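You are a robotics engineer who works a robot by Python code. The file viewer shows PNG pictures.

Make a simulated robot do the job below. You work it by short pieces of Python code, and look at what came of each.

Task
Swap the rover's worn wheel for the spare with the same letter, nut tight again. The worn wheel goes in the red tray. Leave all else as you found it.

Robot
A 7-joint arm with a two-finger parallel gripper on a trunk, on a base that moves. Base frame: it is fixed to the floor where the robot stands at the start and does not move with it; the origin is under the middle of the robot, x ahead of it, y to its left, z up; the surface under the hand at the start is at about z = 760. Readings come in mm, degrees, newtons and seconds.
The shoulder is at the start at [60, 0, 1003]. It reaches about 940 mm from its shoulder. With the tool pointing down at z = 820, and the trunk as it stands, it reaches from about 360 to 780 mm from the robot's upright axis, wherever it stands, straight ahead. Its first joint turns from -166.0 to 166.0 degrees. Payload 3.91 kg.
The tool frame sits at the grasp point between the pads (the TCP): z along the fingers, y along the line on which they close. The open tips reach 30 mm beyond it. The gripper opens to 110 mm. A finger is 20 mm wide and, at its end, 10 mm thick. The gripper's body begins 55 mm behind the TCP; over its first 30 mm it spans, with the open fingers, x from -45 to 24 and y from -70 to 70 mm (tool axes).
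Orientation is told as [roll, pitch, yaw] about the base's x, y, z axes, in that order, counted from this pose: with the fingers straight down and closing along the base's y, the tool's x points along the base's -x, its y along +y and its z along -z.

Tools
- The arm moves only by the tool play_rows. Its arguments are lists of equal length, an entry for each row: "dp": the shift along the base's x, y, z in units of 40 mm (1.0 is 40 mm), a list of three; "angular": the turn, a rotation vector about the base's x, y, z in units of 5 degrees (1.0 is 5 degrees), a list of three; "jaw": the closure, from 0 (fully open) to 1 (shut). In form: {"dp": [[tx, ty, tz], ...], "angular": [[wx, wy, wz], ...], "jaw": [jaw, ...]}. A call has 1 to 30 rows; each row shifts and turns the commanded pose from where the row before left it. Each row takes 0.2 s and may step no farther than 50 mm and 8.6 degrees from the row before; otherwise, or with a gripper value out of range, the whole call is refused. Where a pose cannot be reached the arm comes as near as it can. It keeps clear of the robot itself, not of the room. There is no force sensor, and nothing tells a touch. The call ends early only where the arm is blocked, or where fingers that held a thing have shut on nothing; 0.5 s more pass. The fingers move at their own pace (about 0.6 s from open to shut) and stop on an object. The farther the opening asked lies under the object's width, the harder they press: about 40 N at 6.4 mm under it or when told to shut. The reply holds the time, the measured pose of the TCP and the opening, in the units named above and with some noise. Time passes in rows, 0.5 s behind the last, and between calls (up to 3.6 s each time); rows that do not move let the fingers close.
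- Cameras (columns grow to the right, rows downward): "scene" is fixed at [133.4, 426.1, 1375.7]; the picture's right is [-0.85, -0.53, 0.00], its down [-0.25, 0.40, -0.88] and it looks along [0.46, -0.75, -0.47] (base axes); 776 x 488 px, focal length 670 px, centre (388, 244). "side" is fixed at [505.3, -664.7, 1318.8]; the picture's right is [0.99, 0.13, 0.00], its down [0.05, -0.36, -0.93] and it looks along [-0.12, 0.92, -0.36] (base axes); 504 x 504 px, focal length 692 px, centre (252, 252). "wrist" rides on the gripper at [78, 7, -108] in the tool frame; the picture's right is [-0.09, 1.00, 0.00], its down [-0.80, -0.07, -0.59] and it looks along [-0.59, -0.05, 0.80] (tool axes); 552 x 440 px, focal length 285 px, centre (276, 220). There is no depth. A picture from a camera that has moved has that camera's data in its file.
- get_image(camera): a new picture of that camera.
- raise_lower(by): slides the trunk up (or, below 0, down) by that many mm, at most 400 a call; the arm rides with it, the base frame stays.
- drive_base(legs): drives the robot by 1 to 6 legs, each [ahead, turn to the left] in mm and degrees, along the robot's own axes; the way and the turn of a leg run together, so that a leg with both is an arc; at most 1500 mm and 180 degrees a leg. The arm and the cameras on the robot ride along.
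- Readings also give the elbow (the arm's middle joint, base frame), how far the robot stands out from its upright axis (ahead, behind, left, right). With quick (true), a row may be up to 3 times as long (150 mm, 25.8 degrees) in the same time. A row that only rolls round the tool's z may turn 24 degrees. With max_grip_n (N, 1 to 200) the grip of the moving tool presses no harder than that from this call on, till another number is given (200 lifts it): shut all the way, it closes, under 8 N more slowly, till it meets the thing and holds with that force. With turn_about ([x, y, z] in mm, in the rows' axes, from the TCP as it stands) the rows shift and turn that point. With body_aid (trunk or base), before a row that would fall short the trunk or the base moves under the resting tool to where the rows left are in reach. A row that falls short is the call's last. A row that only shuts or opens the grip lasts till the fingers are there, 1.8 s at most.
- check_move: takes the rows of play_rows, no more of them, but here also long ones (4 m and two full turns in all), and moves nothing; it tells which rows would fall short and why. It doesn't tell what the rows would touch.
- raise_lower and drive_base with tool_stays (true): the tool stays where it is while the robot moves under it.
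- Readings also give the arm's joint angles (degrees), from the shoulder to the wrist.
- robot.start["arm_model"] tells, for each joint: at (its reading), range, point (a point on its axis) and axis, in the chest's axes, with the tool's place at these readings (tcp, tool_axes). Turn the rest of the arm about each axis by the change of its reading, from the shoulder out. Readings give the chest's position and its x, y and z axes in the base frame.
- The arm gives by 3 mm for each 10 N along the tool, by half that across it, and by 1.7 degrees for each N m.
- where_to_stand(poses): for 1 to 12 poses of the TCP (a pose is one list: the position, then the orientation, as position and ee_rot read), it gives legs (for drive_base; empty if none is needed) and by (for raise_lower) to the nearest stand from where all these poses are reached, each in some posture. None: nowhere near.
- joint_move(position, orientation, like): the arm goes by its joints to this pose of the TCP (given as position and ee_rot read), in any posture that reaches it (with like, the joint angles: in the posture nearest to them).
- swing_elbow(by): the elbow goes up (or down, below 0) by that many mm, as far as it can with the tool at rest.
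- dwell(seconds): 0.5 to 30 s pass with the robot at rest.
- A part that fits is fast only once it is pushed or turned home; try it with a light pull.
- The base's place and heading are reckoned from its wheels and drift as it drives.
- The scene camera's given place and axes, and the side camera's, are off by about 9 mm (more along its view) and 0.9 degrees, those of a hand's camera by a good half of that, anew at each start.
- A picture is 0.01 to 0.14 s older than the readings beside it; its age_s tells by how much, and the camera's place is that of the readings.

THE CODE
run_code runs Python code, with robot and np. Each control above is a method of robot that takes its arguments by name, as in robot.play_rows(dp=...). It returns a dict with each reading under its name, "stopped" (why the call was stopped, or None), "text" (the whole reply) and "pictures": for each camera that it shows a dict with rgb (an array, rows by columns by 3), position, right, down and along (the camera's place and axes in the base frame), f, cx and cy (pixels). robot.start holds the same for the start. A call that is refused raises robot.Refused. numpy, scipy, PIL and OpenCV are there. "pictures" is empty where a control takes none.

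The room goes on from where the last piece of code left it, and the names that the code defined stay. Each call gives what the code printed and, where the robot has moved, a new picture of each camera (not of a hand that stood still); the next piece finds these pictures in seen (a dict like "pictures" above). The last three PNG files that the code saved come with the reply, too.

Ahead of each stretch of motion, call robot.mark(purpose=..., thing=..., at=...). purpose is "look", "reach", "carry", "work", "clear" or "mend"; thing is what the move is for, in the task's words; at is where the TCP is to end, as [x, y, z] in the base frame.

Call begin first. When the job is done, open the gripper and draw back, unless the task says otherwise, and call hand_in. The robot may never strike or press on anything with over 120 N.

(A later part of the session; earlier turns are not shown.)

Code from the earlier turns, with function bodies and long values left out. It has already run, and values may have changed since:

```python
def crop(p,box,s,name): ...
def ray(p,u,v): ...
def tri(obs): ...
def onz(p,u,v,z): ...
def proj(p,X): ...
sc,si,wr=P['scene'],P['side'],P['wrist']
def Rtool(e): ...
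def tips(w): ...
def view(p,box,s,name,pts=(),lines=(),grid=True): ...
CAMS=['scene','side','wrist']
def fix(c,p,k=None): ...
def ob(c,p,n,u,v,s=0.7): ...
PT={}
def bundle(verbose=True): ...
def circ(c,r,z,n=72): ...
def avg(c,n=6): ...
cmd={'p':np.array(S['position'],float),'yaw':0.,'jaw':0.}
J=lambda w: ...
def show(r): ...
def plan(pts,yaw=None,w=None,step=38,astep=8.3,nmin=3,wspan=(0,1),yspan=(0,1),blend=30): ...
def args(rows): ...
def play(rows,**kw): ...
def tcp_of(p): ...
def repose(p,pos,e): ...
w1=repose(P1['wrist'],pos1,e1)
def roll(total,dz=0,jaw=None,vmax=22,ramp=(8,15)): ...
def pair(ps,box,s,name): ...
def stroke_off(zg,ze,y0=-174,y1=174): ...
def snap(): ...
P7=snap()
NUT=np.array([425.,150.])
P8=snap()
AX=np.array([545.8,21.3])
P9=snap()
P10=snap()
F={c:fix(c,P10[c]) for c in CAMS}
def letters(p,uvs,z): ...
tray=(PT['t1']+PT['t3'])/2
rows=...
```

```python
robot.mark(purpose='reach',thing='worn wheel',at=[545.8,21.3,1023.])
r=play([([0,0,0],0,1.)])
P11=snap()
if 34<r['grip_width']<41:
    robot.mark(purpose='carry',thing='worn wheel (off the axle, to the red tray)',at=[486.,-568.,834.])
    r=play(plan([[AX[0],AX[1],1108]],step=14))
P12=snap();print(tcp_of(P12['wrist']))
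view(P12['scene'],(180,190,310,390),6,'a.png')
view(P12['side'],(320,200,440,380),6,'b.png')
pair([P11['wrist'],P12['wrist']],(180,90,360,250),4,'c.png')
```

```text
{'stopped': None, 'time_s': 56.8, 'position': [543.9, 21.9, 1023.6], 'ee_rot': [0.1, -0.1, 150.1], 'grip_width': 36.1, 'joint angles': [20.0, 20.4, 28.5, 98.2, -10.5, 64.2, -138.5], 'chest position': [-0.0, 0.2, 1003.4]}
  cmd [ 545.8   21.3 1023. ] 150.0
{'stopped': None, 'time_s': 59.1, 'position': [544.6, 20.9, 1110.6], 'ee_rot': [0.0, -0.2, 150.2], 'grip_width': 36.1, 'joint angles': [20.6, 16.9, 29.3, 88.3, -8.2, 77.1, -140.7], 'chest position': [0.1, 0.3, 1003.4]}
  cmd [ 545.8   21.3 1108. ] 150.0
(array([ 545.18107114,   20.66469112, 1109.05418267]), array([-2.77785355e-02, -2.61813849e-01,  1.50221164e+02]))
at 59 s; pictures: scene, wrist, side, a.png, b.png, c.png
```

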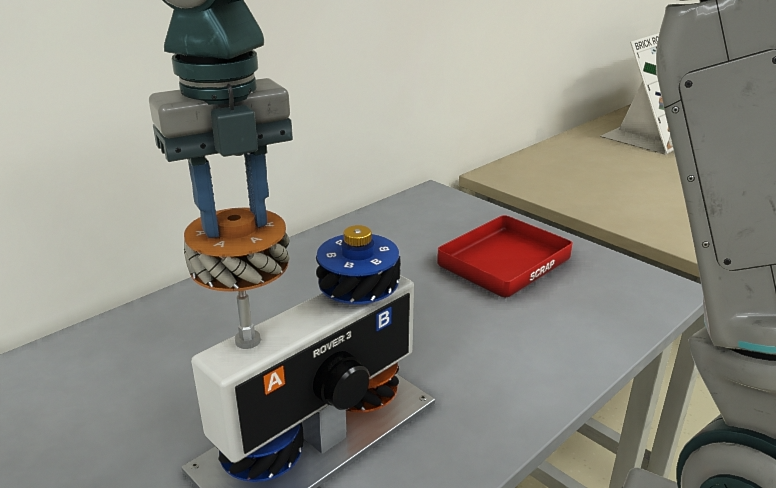

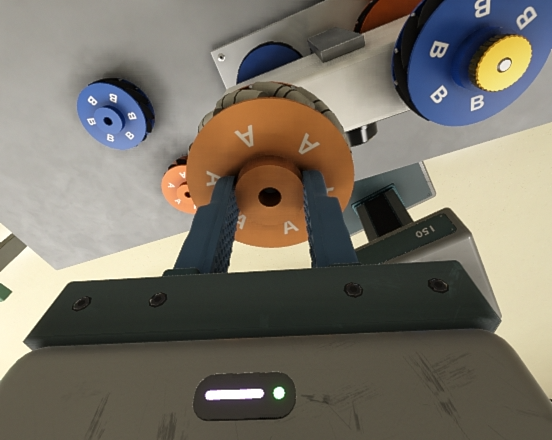

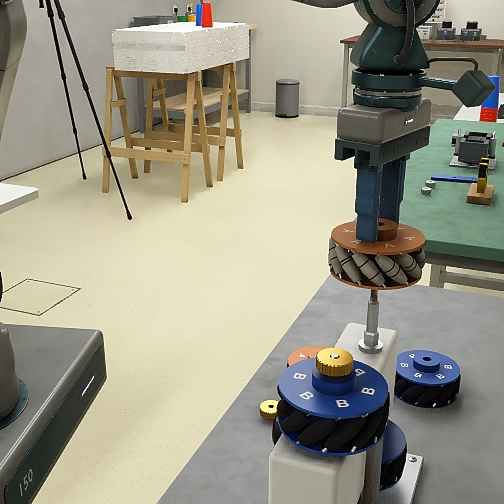

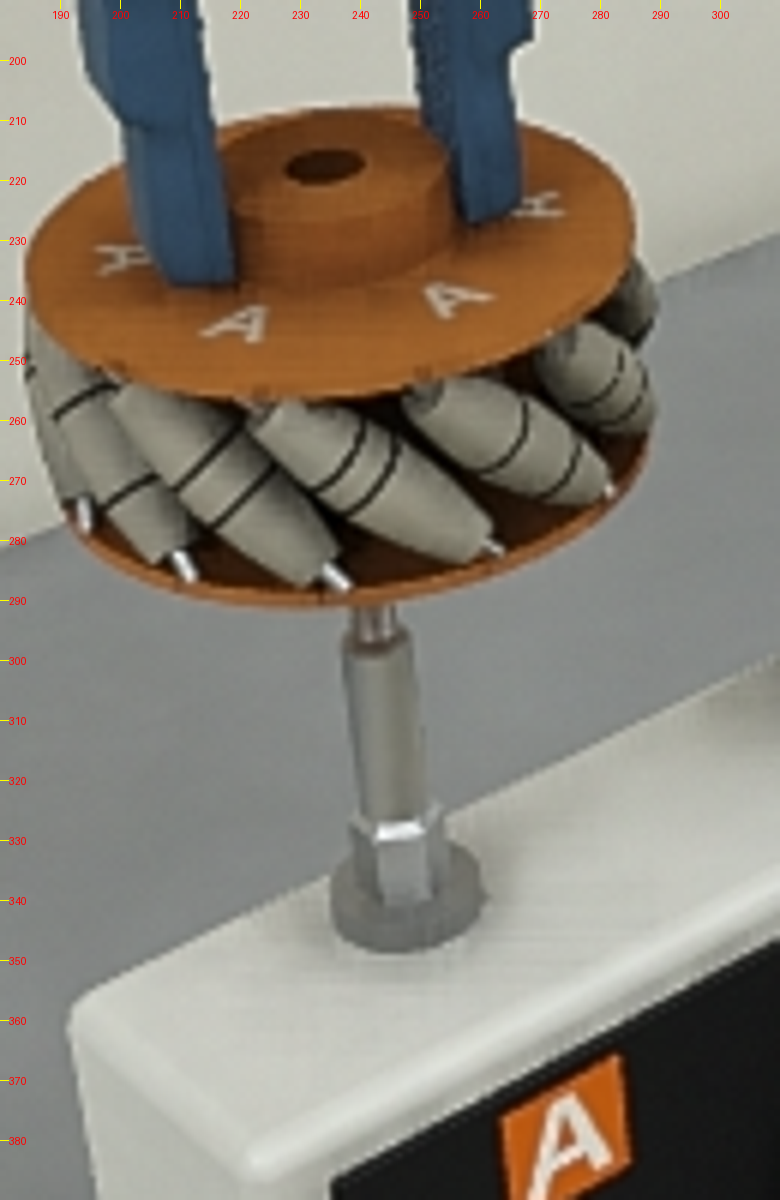

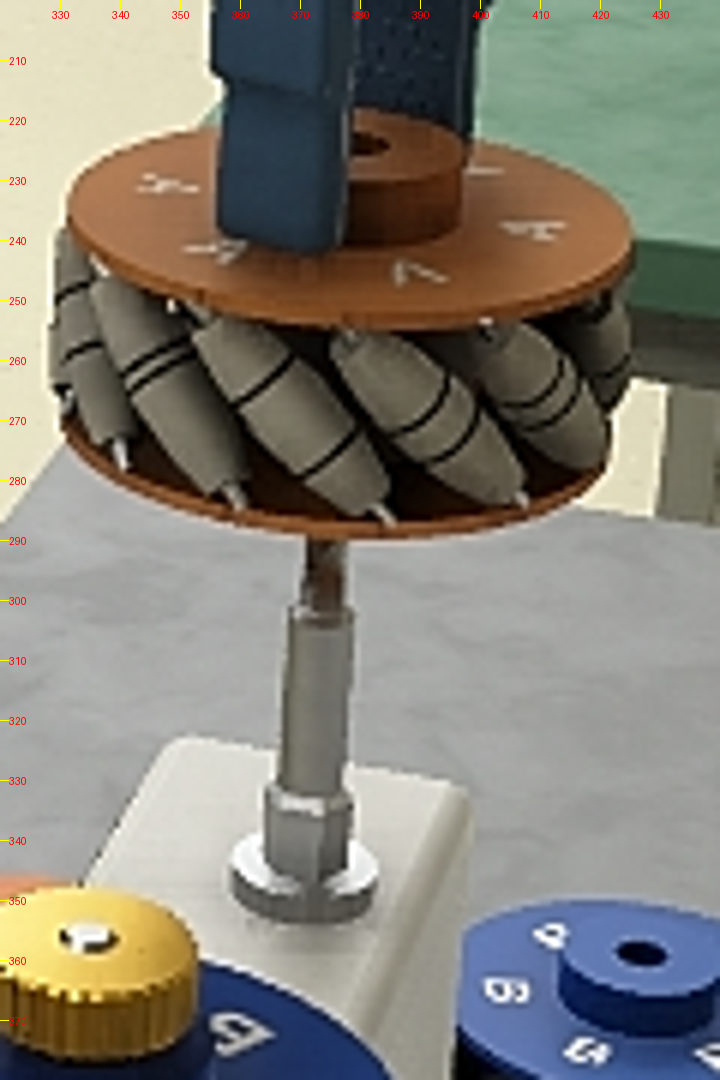

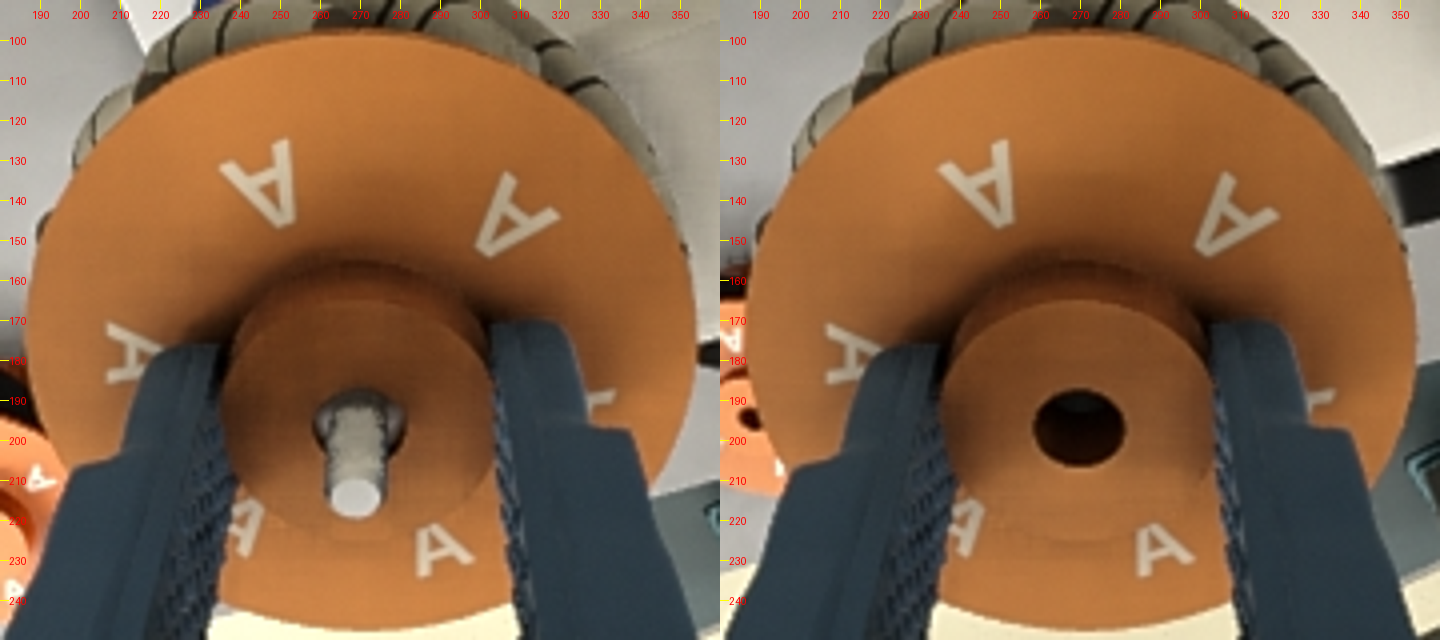

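```python
T=[486.,-568.]
robot.mark(purpose='carry',thing='worn wheel (to the red tray)',at=[486.,-568.,834.])
rows=plan([[540,-40,1130],[515,-290,1125],[T[0],T[1],945],[T[0],T[1],885]],yaw=100,blend=40,step=37,yspan=(.05,.85))
r=play(rows)
P13=snap();print(tcp_of(P13['wrist']))
fs=fix('scene',P13['scene'])
view(fs,(425,160,590,305),6,'a.png',lines=[proj(fs,circ(T,50,763))])
view(fs,(215,270,275,360),10,'b.png')
view(P13['side'],(345,275,405,365),10,'c.png')
```

```text
{'stopped': None, 'time_s': 64.0, 'position': [484.7, -569.6, 886.0], 'ee_rot': [-0.1, -0.2, 100.5], 'grip_width': 36.1, 'joint angles': [55.4, 65.3, 6.8, 37.0, -6.1, 78.1, -151.8], 'chest position': [0.1, -0.1, 1003.4]}
  cmd [ 486. -568.  885.] 100.0
(array([ 483.83208999, -569.21557162,  885.08037649]), array([ -0.10386109,  -0.2719594 , 100.49153082]))
at 64 s; pictures: scene, wrist, side, a.png, b.png, c.png
```

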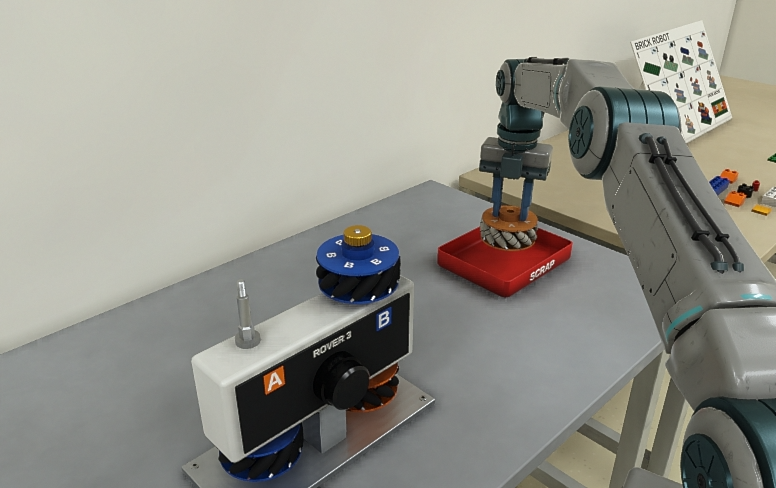

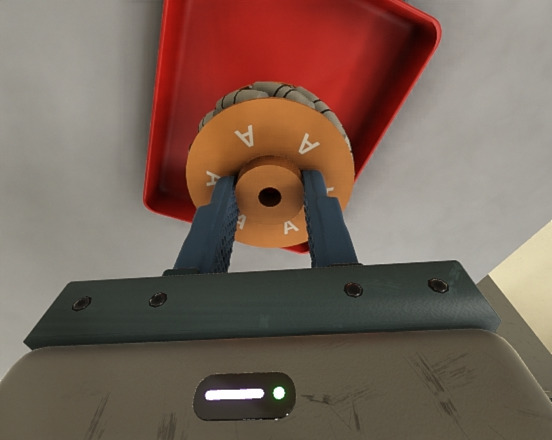

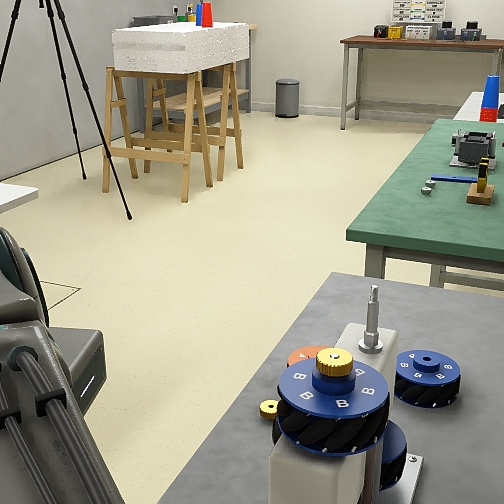

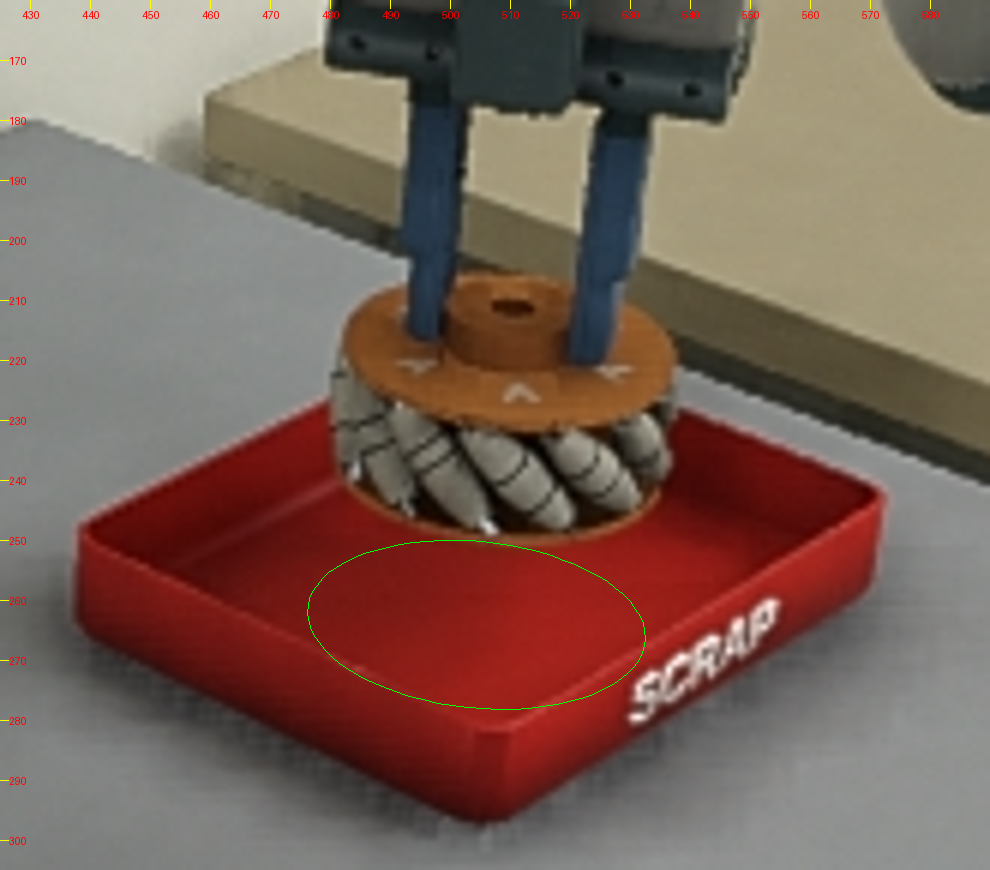

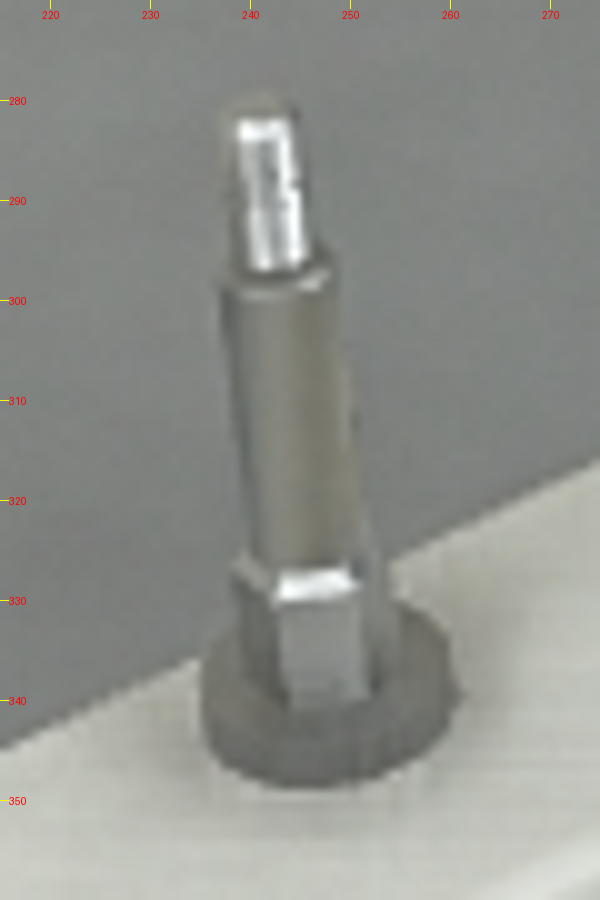

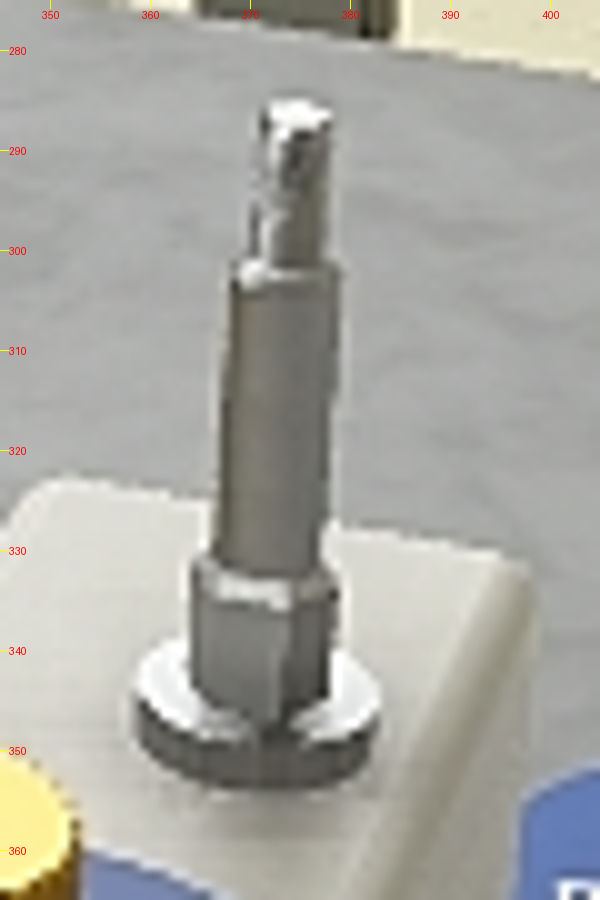

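```python
fw=fix('wrist',P13['wrist']);print([onz(fw,u,v,795) for u,v in[(145,207),(440,27),(307,251)]])
robot.mark(purpose='carry',thing='worn wheel (to the red tray)',at=[486.,-568.,833.])
r=play(plan([[T[0],T[1],835]],step=16)+[([0,0,-2],0,1.)])
P14=snap();print(tcp_of(P14['wrist']))
pair([P13['wrist'],P14['wrist']],(180,70,360,250),4,'c.png')
```

```text
[array([ 586.6, -505.2,  795. ]), array([ 393.8, -651.8,  795. ]), array([ 441.5, -469.4,  795. ])]
{'stopped': None, 'time_s': 65.6, 'position': [484.5, -569.6, 836.2], 'ee_rot': [0.0, -0.2, 100.5], 'grip_width': 36.1, 'joint angles': [55.6, 67.9, 6.8, 40.2, -6.4, 72.3, -151.5], 'chest position': [-0.0, -0.0, 1003.5]}
  cmd [ 486. -568.  833.] 100.0
(array([ 484.87438023, -568.63093735,  834.63622655]), array([  0.10733246,  -0.18154124, 100.4113274 ]))
at 66 s; pictures: scene, wrist, side, c.png
```

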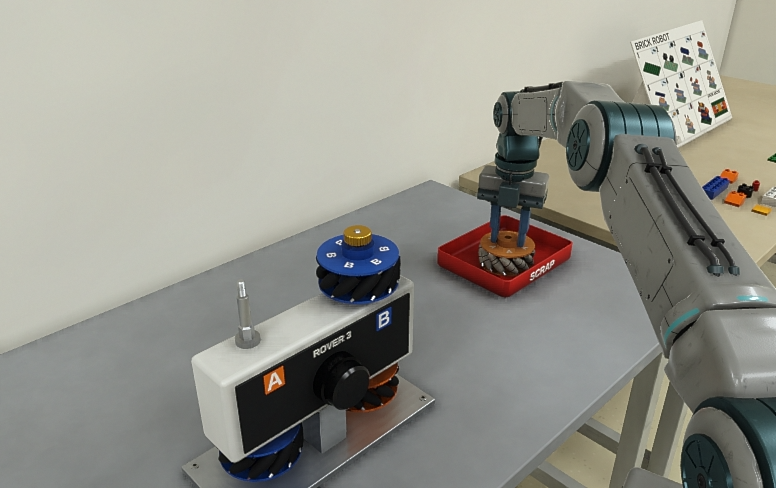

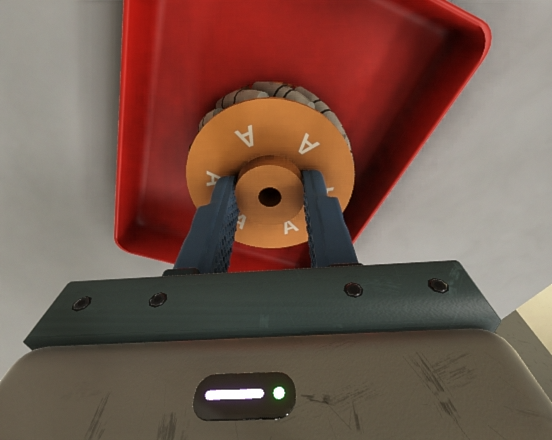

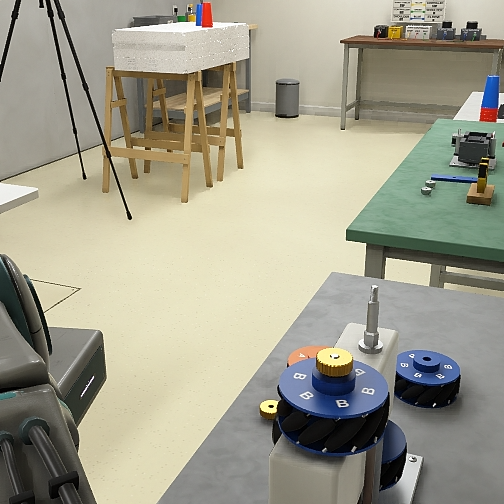

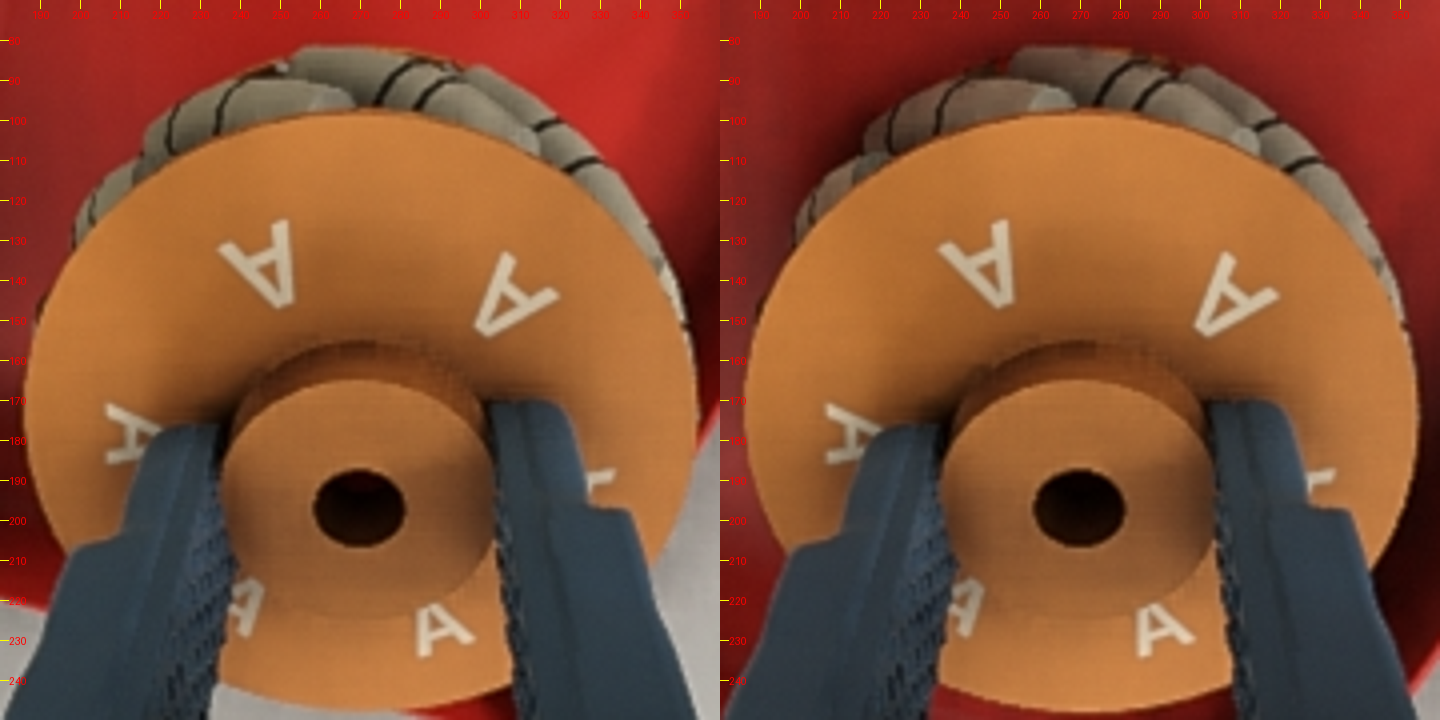

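```python
SP=np.array([489.6,235.8])
robot.mark(purpose='clear',thing='worn wheel',at=[486.,-568.,900.])
r=play([([0,0,0],0,J(58))])
robot.mark(purpose='reach',thing='spare wheel A',at=[489.6,235.8,832.])
rows=plan([[T[0],T[1],920],[495,-260,1095],[492,130,1095],[SP[0],SP[1],990],[SP[0],SP[1],858]],yaw=139,blend=55,step=47,yspan=(.1,.8))
print(len(rows));r=play(rows)
P15=snap();print(tcp_of(P15['wrist']))
fw=fix('wrist',P15['wrist'])
view(fw,(180,70,360,240),6,'b.png',[proj(fw,[*SP,812.3])],lines=[proj(fw,circ(SP,19,812.3)),proj(fw,circ(SP,47.3,800))])
```

```text
{'stopped': None, 'time_s': 66.2, 'position': [484.5, -568.0, 834.5], 'ee_rot': [0.0, -0.2, 100.0], 'grip_width': 58.0, 'joint angles': [55.5, 67.7, 6.7, 40.7, -6.4, 72.0, -151.0], 'chest position': [-0.1, 0.1, 1003.4]}
  cmd [ 486. -568.  833.] 100.0
26
{'stopped': None, 'time_s': 71.9, 'position': [486.8, 234.7, 859.6], 'ee_rot': [0.0, 0.0, 139.0], 'grip_width': 58.0, 'joint angles': [-6.4, 34.8, 28.9, 108.0, -24.0, 43.1, -90.3], 'chest position': [-0.0, 0.3, 1003.4]}
  cmd [489.6 235.8 858. ] 139.0
(array([486.91161637, 234.18788483, 858.48189272]), array([7.47480625e-02, 7.90265042e-02, 1.39094956e+02]))
at 72 s; pictures: scene, wrist, side, b.png
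```

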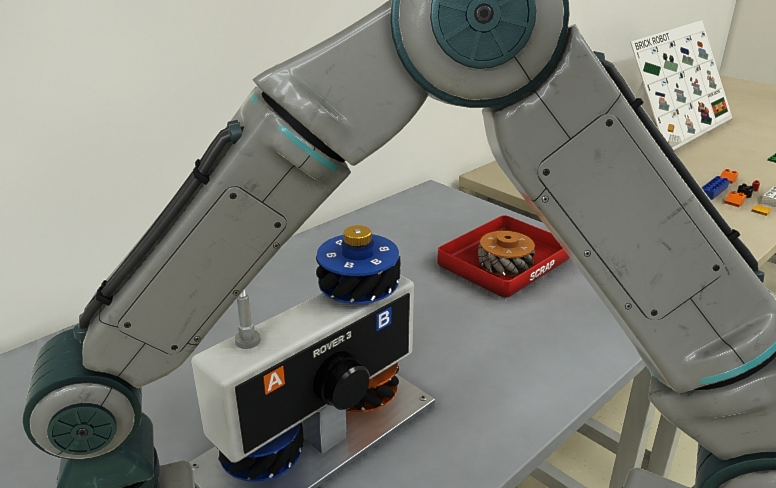

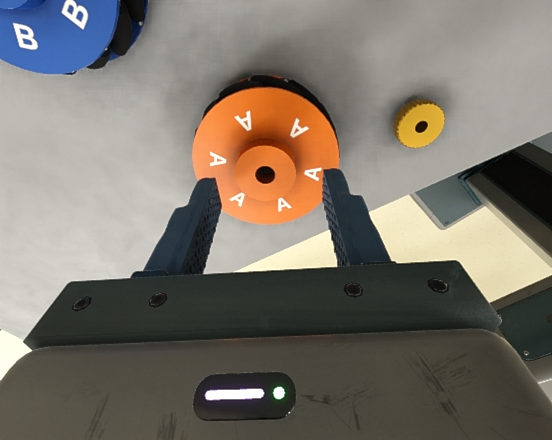

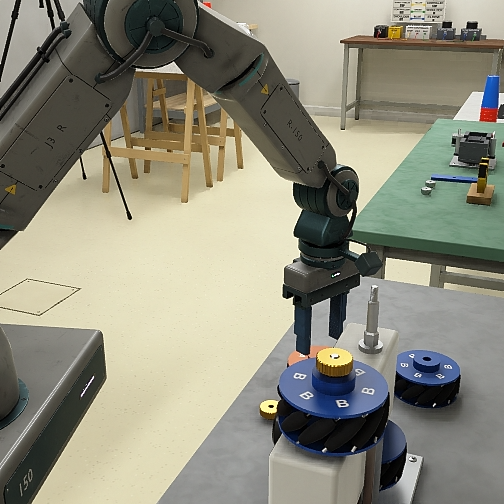

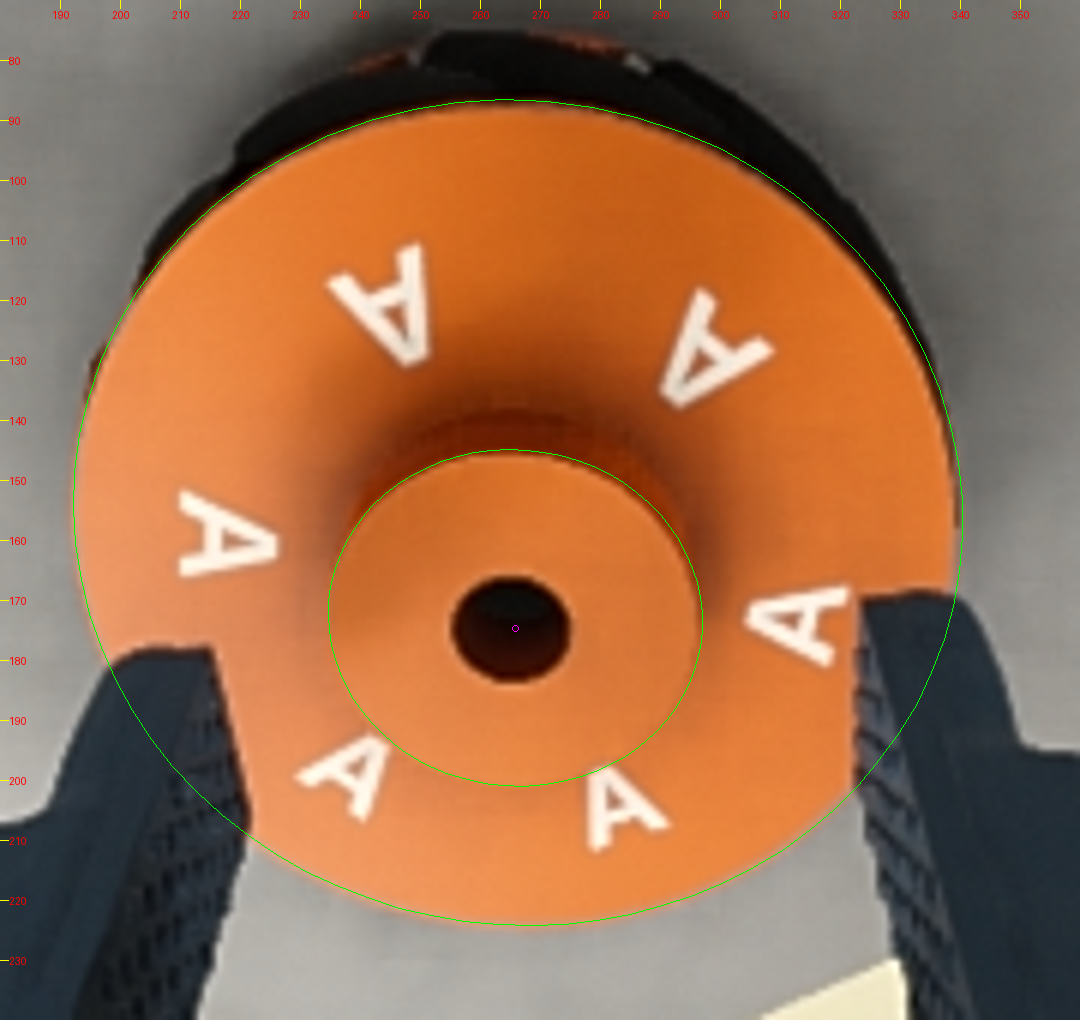

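```python
SP=onz(fw,265.2,174.8,812)[:2];NUT=onz(fw,421.5,127,774.3)[:2];print(SP,NUT)
cmd['p']=np.array([486.9,234.4,859.])
robot.mark(purpose='reach',thing='spare wheel A',at=[float(SP[0]),float(SP[1]),831.5])
r=play(plan([[SP[0],SP[1],831.5]],w=52,step=10)+[([0,0,0],0,J(52)),([0,0,0],0,1.)])
P16=snap();print(tcp_of(P16['wrist']))
pair([P12['wrist'],P16['wrist']],(180,70,360,250),4,'c.png')
```

```text
[489.8 236.2] [425.9 150.2]
{'stopped': None, 'time_s': 73.9, 'position': [491.3, 236.4, 831.9], 'ee_rot': [0.1, 0.0, 139.1], 'grip_width': 35.7, 'joint angles': [-8.0, 38.2, 27.1, 107.5, -25.9, 40.6, -88.8], 'chest position': [-0.1, 0.3, 1003.4]}
  cmd [489.8 236.2 831.5] 139.0
(array([491.24218517, 237.04394512, 831.40330969]), array([2.67639410e-01, 1.26965873e-01, 1.39001763e+02]))
at 74 s; pictures: scene, wrist, side, c.png
```

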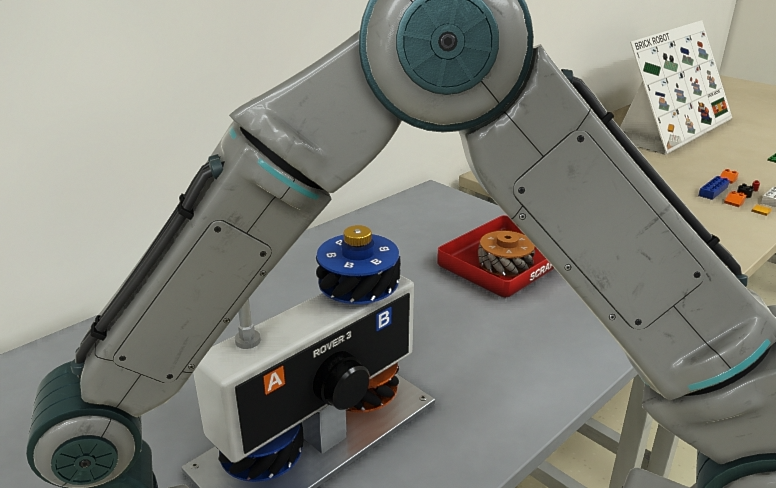

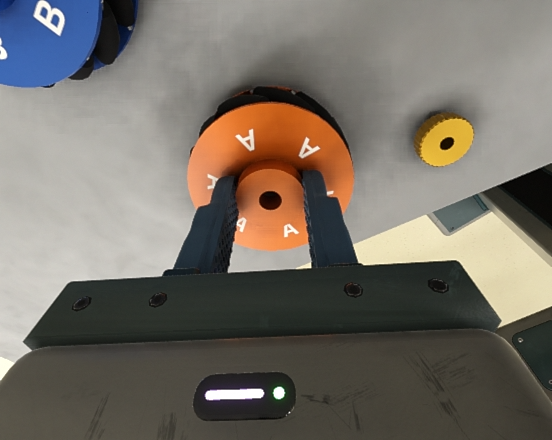

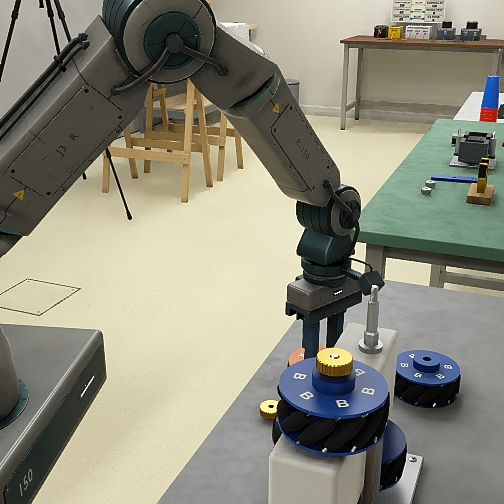

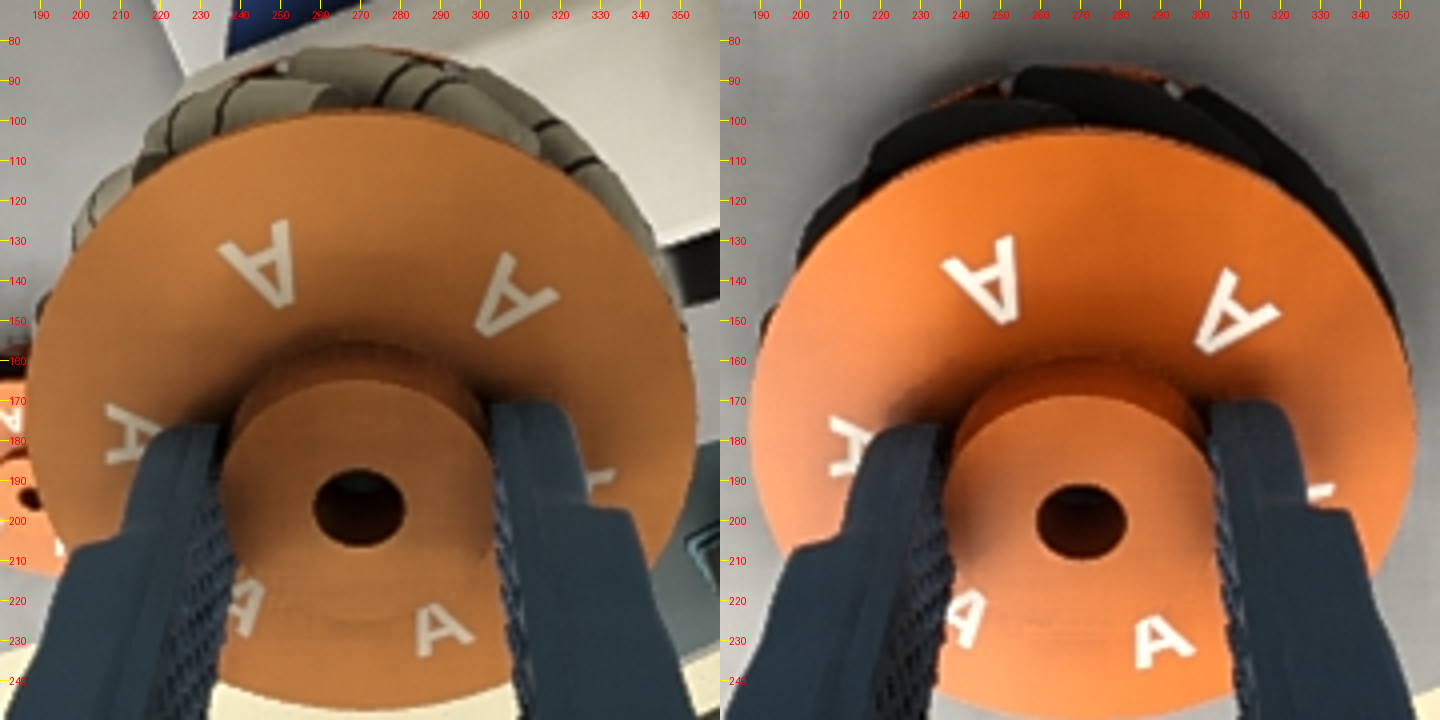

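```python
cmd['p']=np.array([490.9,236.6,831.6])
robot.mark(purpose='carry',thing='spare wheel A (onto the axle)',at=[546.4,20.4,1023.])
rows=plan([[490.9,236.6,960],[505,180,1118],[546.4,20.4,1118],[546.4,20.4,1102]],yaw=149,blend=60,step=32,yspan=(.1,.8))
r=play(rows)
P17=snap();print(tcp_of(P17['wrist']))
pair([P12['scene'],P17['scene']],(180,195,300,335),6,'a.png')
pair([P12['side'],P17['side']],(320,205,440,335),6,'b.png')
pair([P12['wrist'],P17['wrist']],(180,70,360,250),4,'c.png')
```

```text
{'stopped': None, 'time_s': 77.8, 'position': [547.1, 21.3, 1103.6], 'ee_rot': [-0.1, -0.1, 149.2], 'grip_width': 35.7, 'joint angles': [23.0, 18.0, 32.7, 88.5, -9.8, 76.4, -138.4], 'chest position': [0.2, 0.3, 1003.4]}
  cmd [ 546.4   20.4 1102. ] 149.0
(array([ 547.28888805,   21.97743665, 1101.78382507]), array([-3.97475650e-02, -1.24336571e-01,  1.49121463e+02]))
at 78 s; pictures: scene, wrist, side, a.png, b.png, c.png
```

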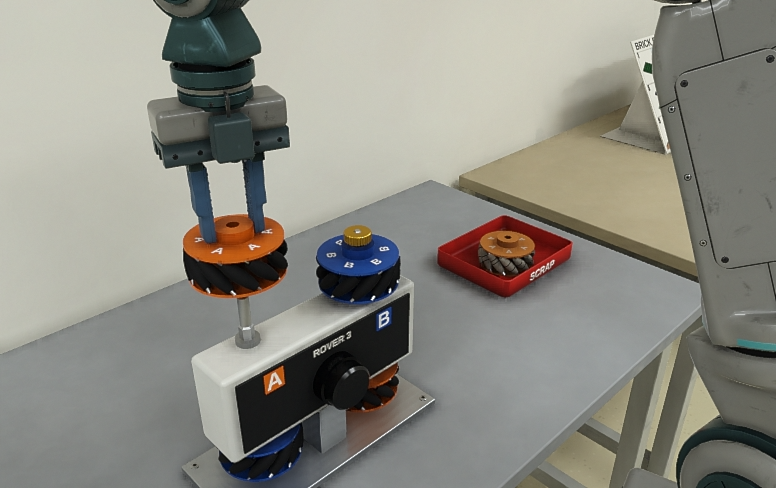

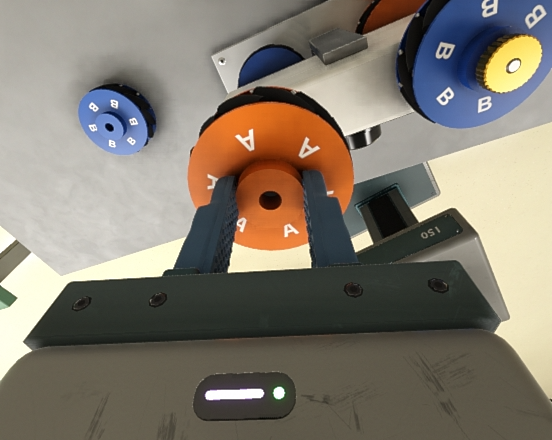

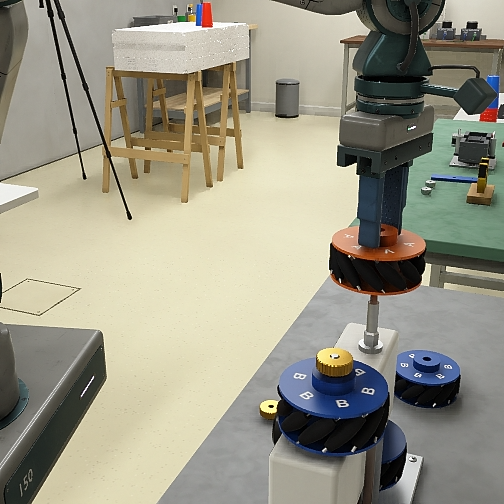

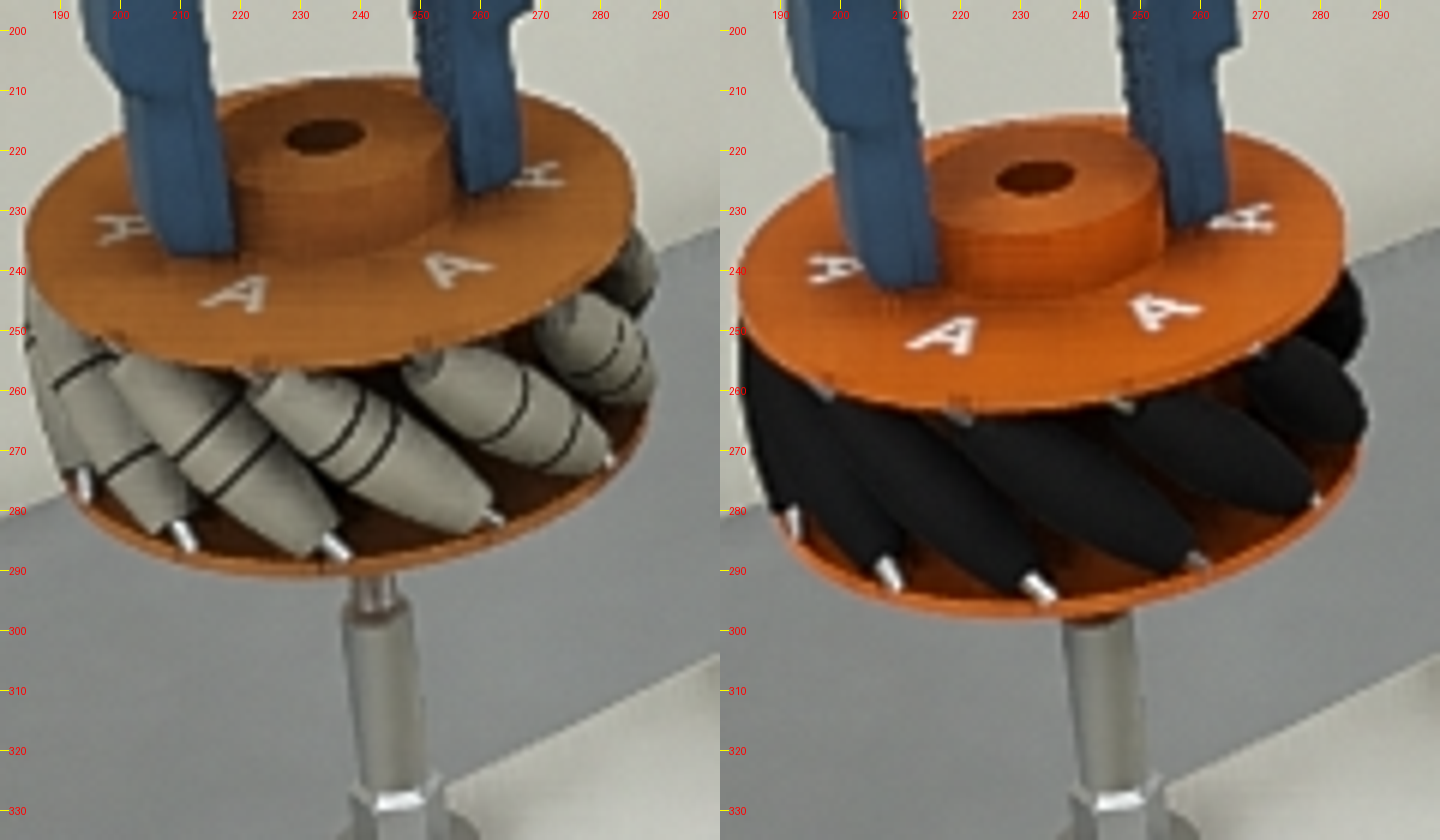

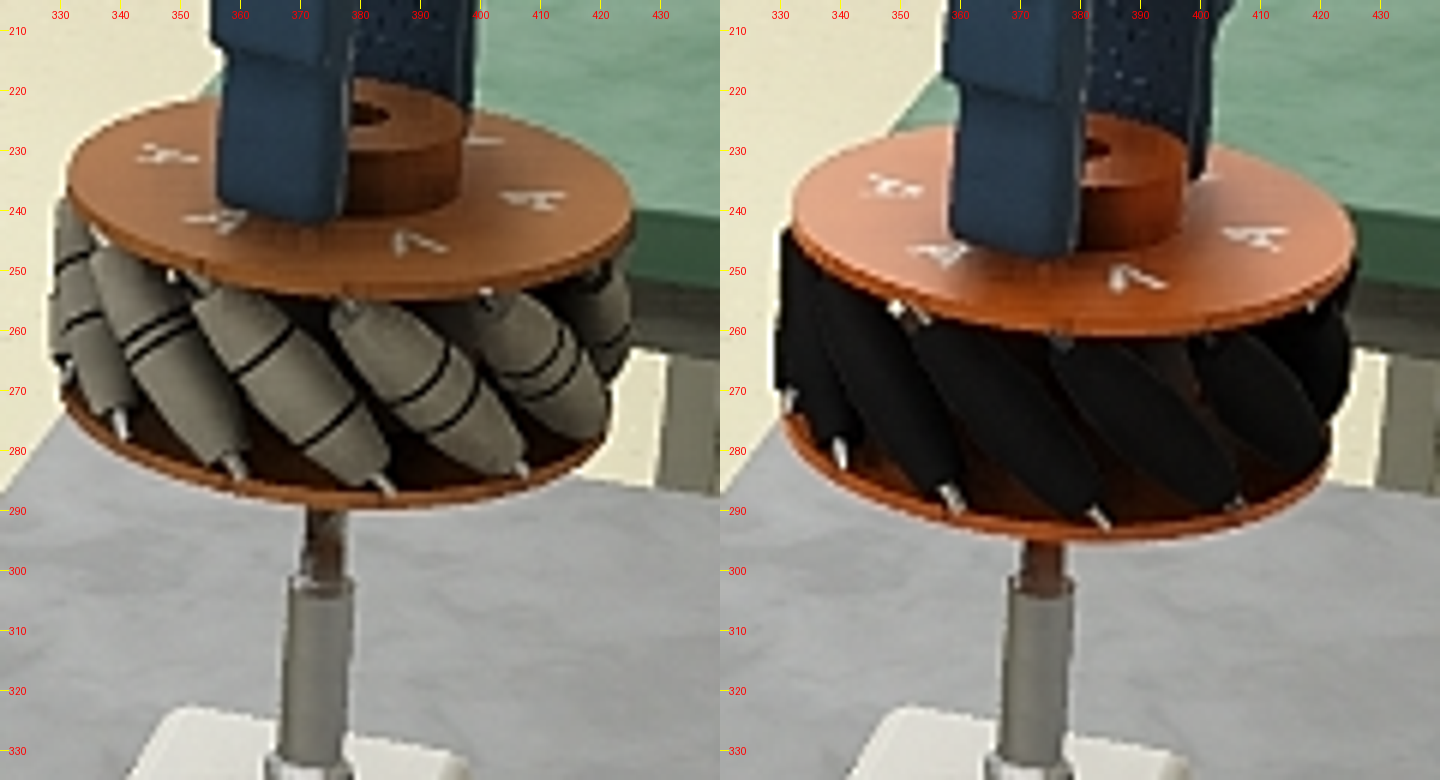

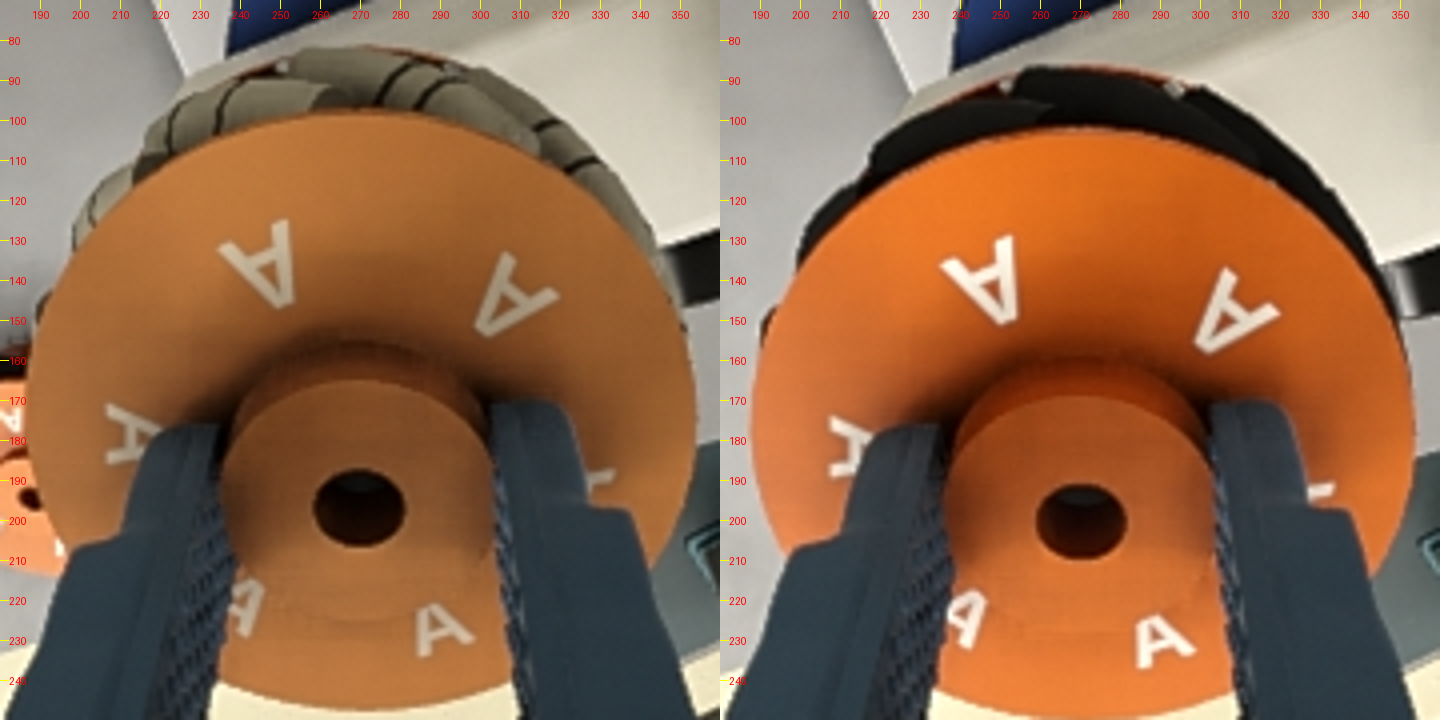

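```python
fs,fd=fix('scene',sc),fix('side',si)
print('stud',tri([(fs,240.9,281.2),(fd,374.6,286.4)]))
print('worn',tri([(fs,234.2,217.8),(fd,378.9,224.2)]))
print('spare',tri([(fs,232.6,224.4),(fd,379.2,229.8)]))
print('hub seated',tri([(fs,242.4,295.0),(fd,373.6,300.0)]))
```

```text
stud (array([ 545.7,   21.2, 1019.4]), [0.1, 0.1])
worn (array([ 545.5,   20.2, 1089.4]), [0.2, 0.2])
spare (array([ 546.4,   22.2, 1082.8]), [0.0, 0.0])
hub seated (array([ 545.6,   21.6, 1003.4]), [0.2, 0.2])
at 78 s; pictures: none, as the robot has not moved
```

```python
robot.mark(purpose='carry',thing='spare wheel A (onto the axle)',at=[545.9,19.8,1022.])
rows=[([-.5,-.6,-4],0,1.)]+[([0,0,-d],0,1.) for d in(8,9,9,8,7,6,4)]
r=play(rows)
if not r['stopped'] and r['position'][2]-cmd['p'][2]<4:
    robot.mark(purpose='work',thing='spare wheel A (seat on the hex)',at=[545.9,19.8,1022.])
    r=play([([0,0,-d],0,1.) for d in(5,5,4,4,4,3,2)])
P18=snap();print(tcp_of(P18['wrist']))
pair([P11['scene'],P18['scene']],(185,255,305,385),6,'a.png')
pair([P11['side'],P18['side']],(315,260,435,380),6,'b.png')
pair([P11['wrist'],P18['wrist']],(180,70,360,250),4,'c.png')
```

```text
{'stopped': None, 'time_s': 79.8, 'position': [546.9, 20.4, 1046.2], 'ee_rot': [-0.1, -0.1, 149.2], 'grip_width': 35.7, 'joint angles': [22.8, 19.9, 32.0, 95.5, -11.1, 67.8, -137.2], 'chest position': [0.2, 0.3, 1003.4]}
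  cmd [ 545.9   19.8 1047. ] 149.0
{'stopped': None, 'time_s': 81.5, 'position': [546.3, 19.5, 1023.1], 'ee_rot': [0.0, 0.0, 149.1], 'grip_width': 35.7, 'joint angles': [22.3, 21.1, 31.6, 97.8, -12.1, 64.4, -136.3], 'chest position': [-0.3, 0.1, 1003.6]}
  cmd [ 545.9   19.8 1020. ] 149.0
(array([ 546.96941056,   21.24933979, 1022.43937202]), array([ 3.80724059e-02, -2.91447748e-02,  1.49126045e+02]))
at 82 s; pictures: scene, wrist, side, a.png, b.png, c.png
```

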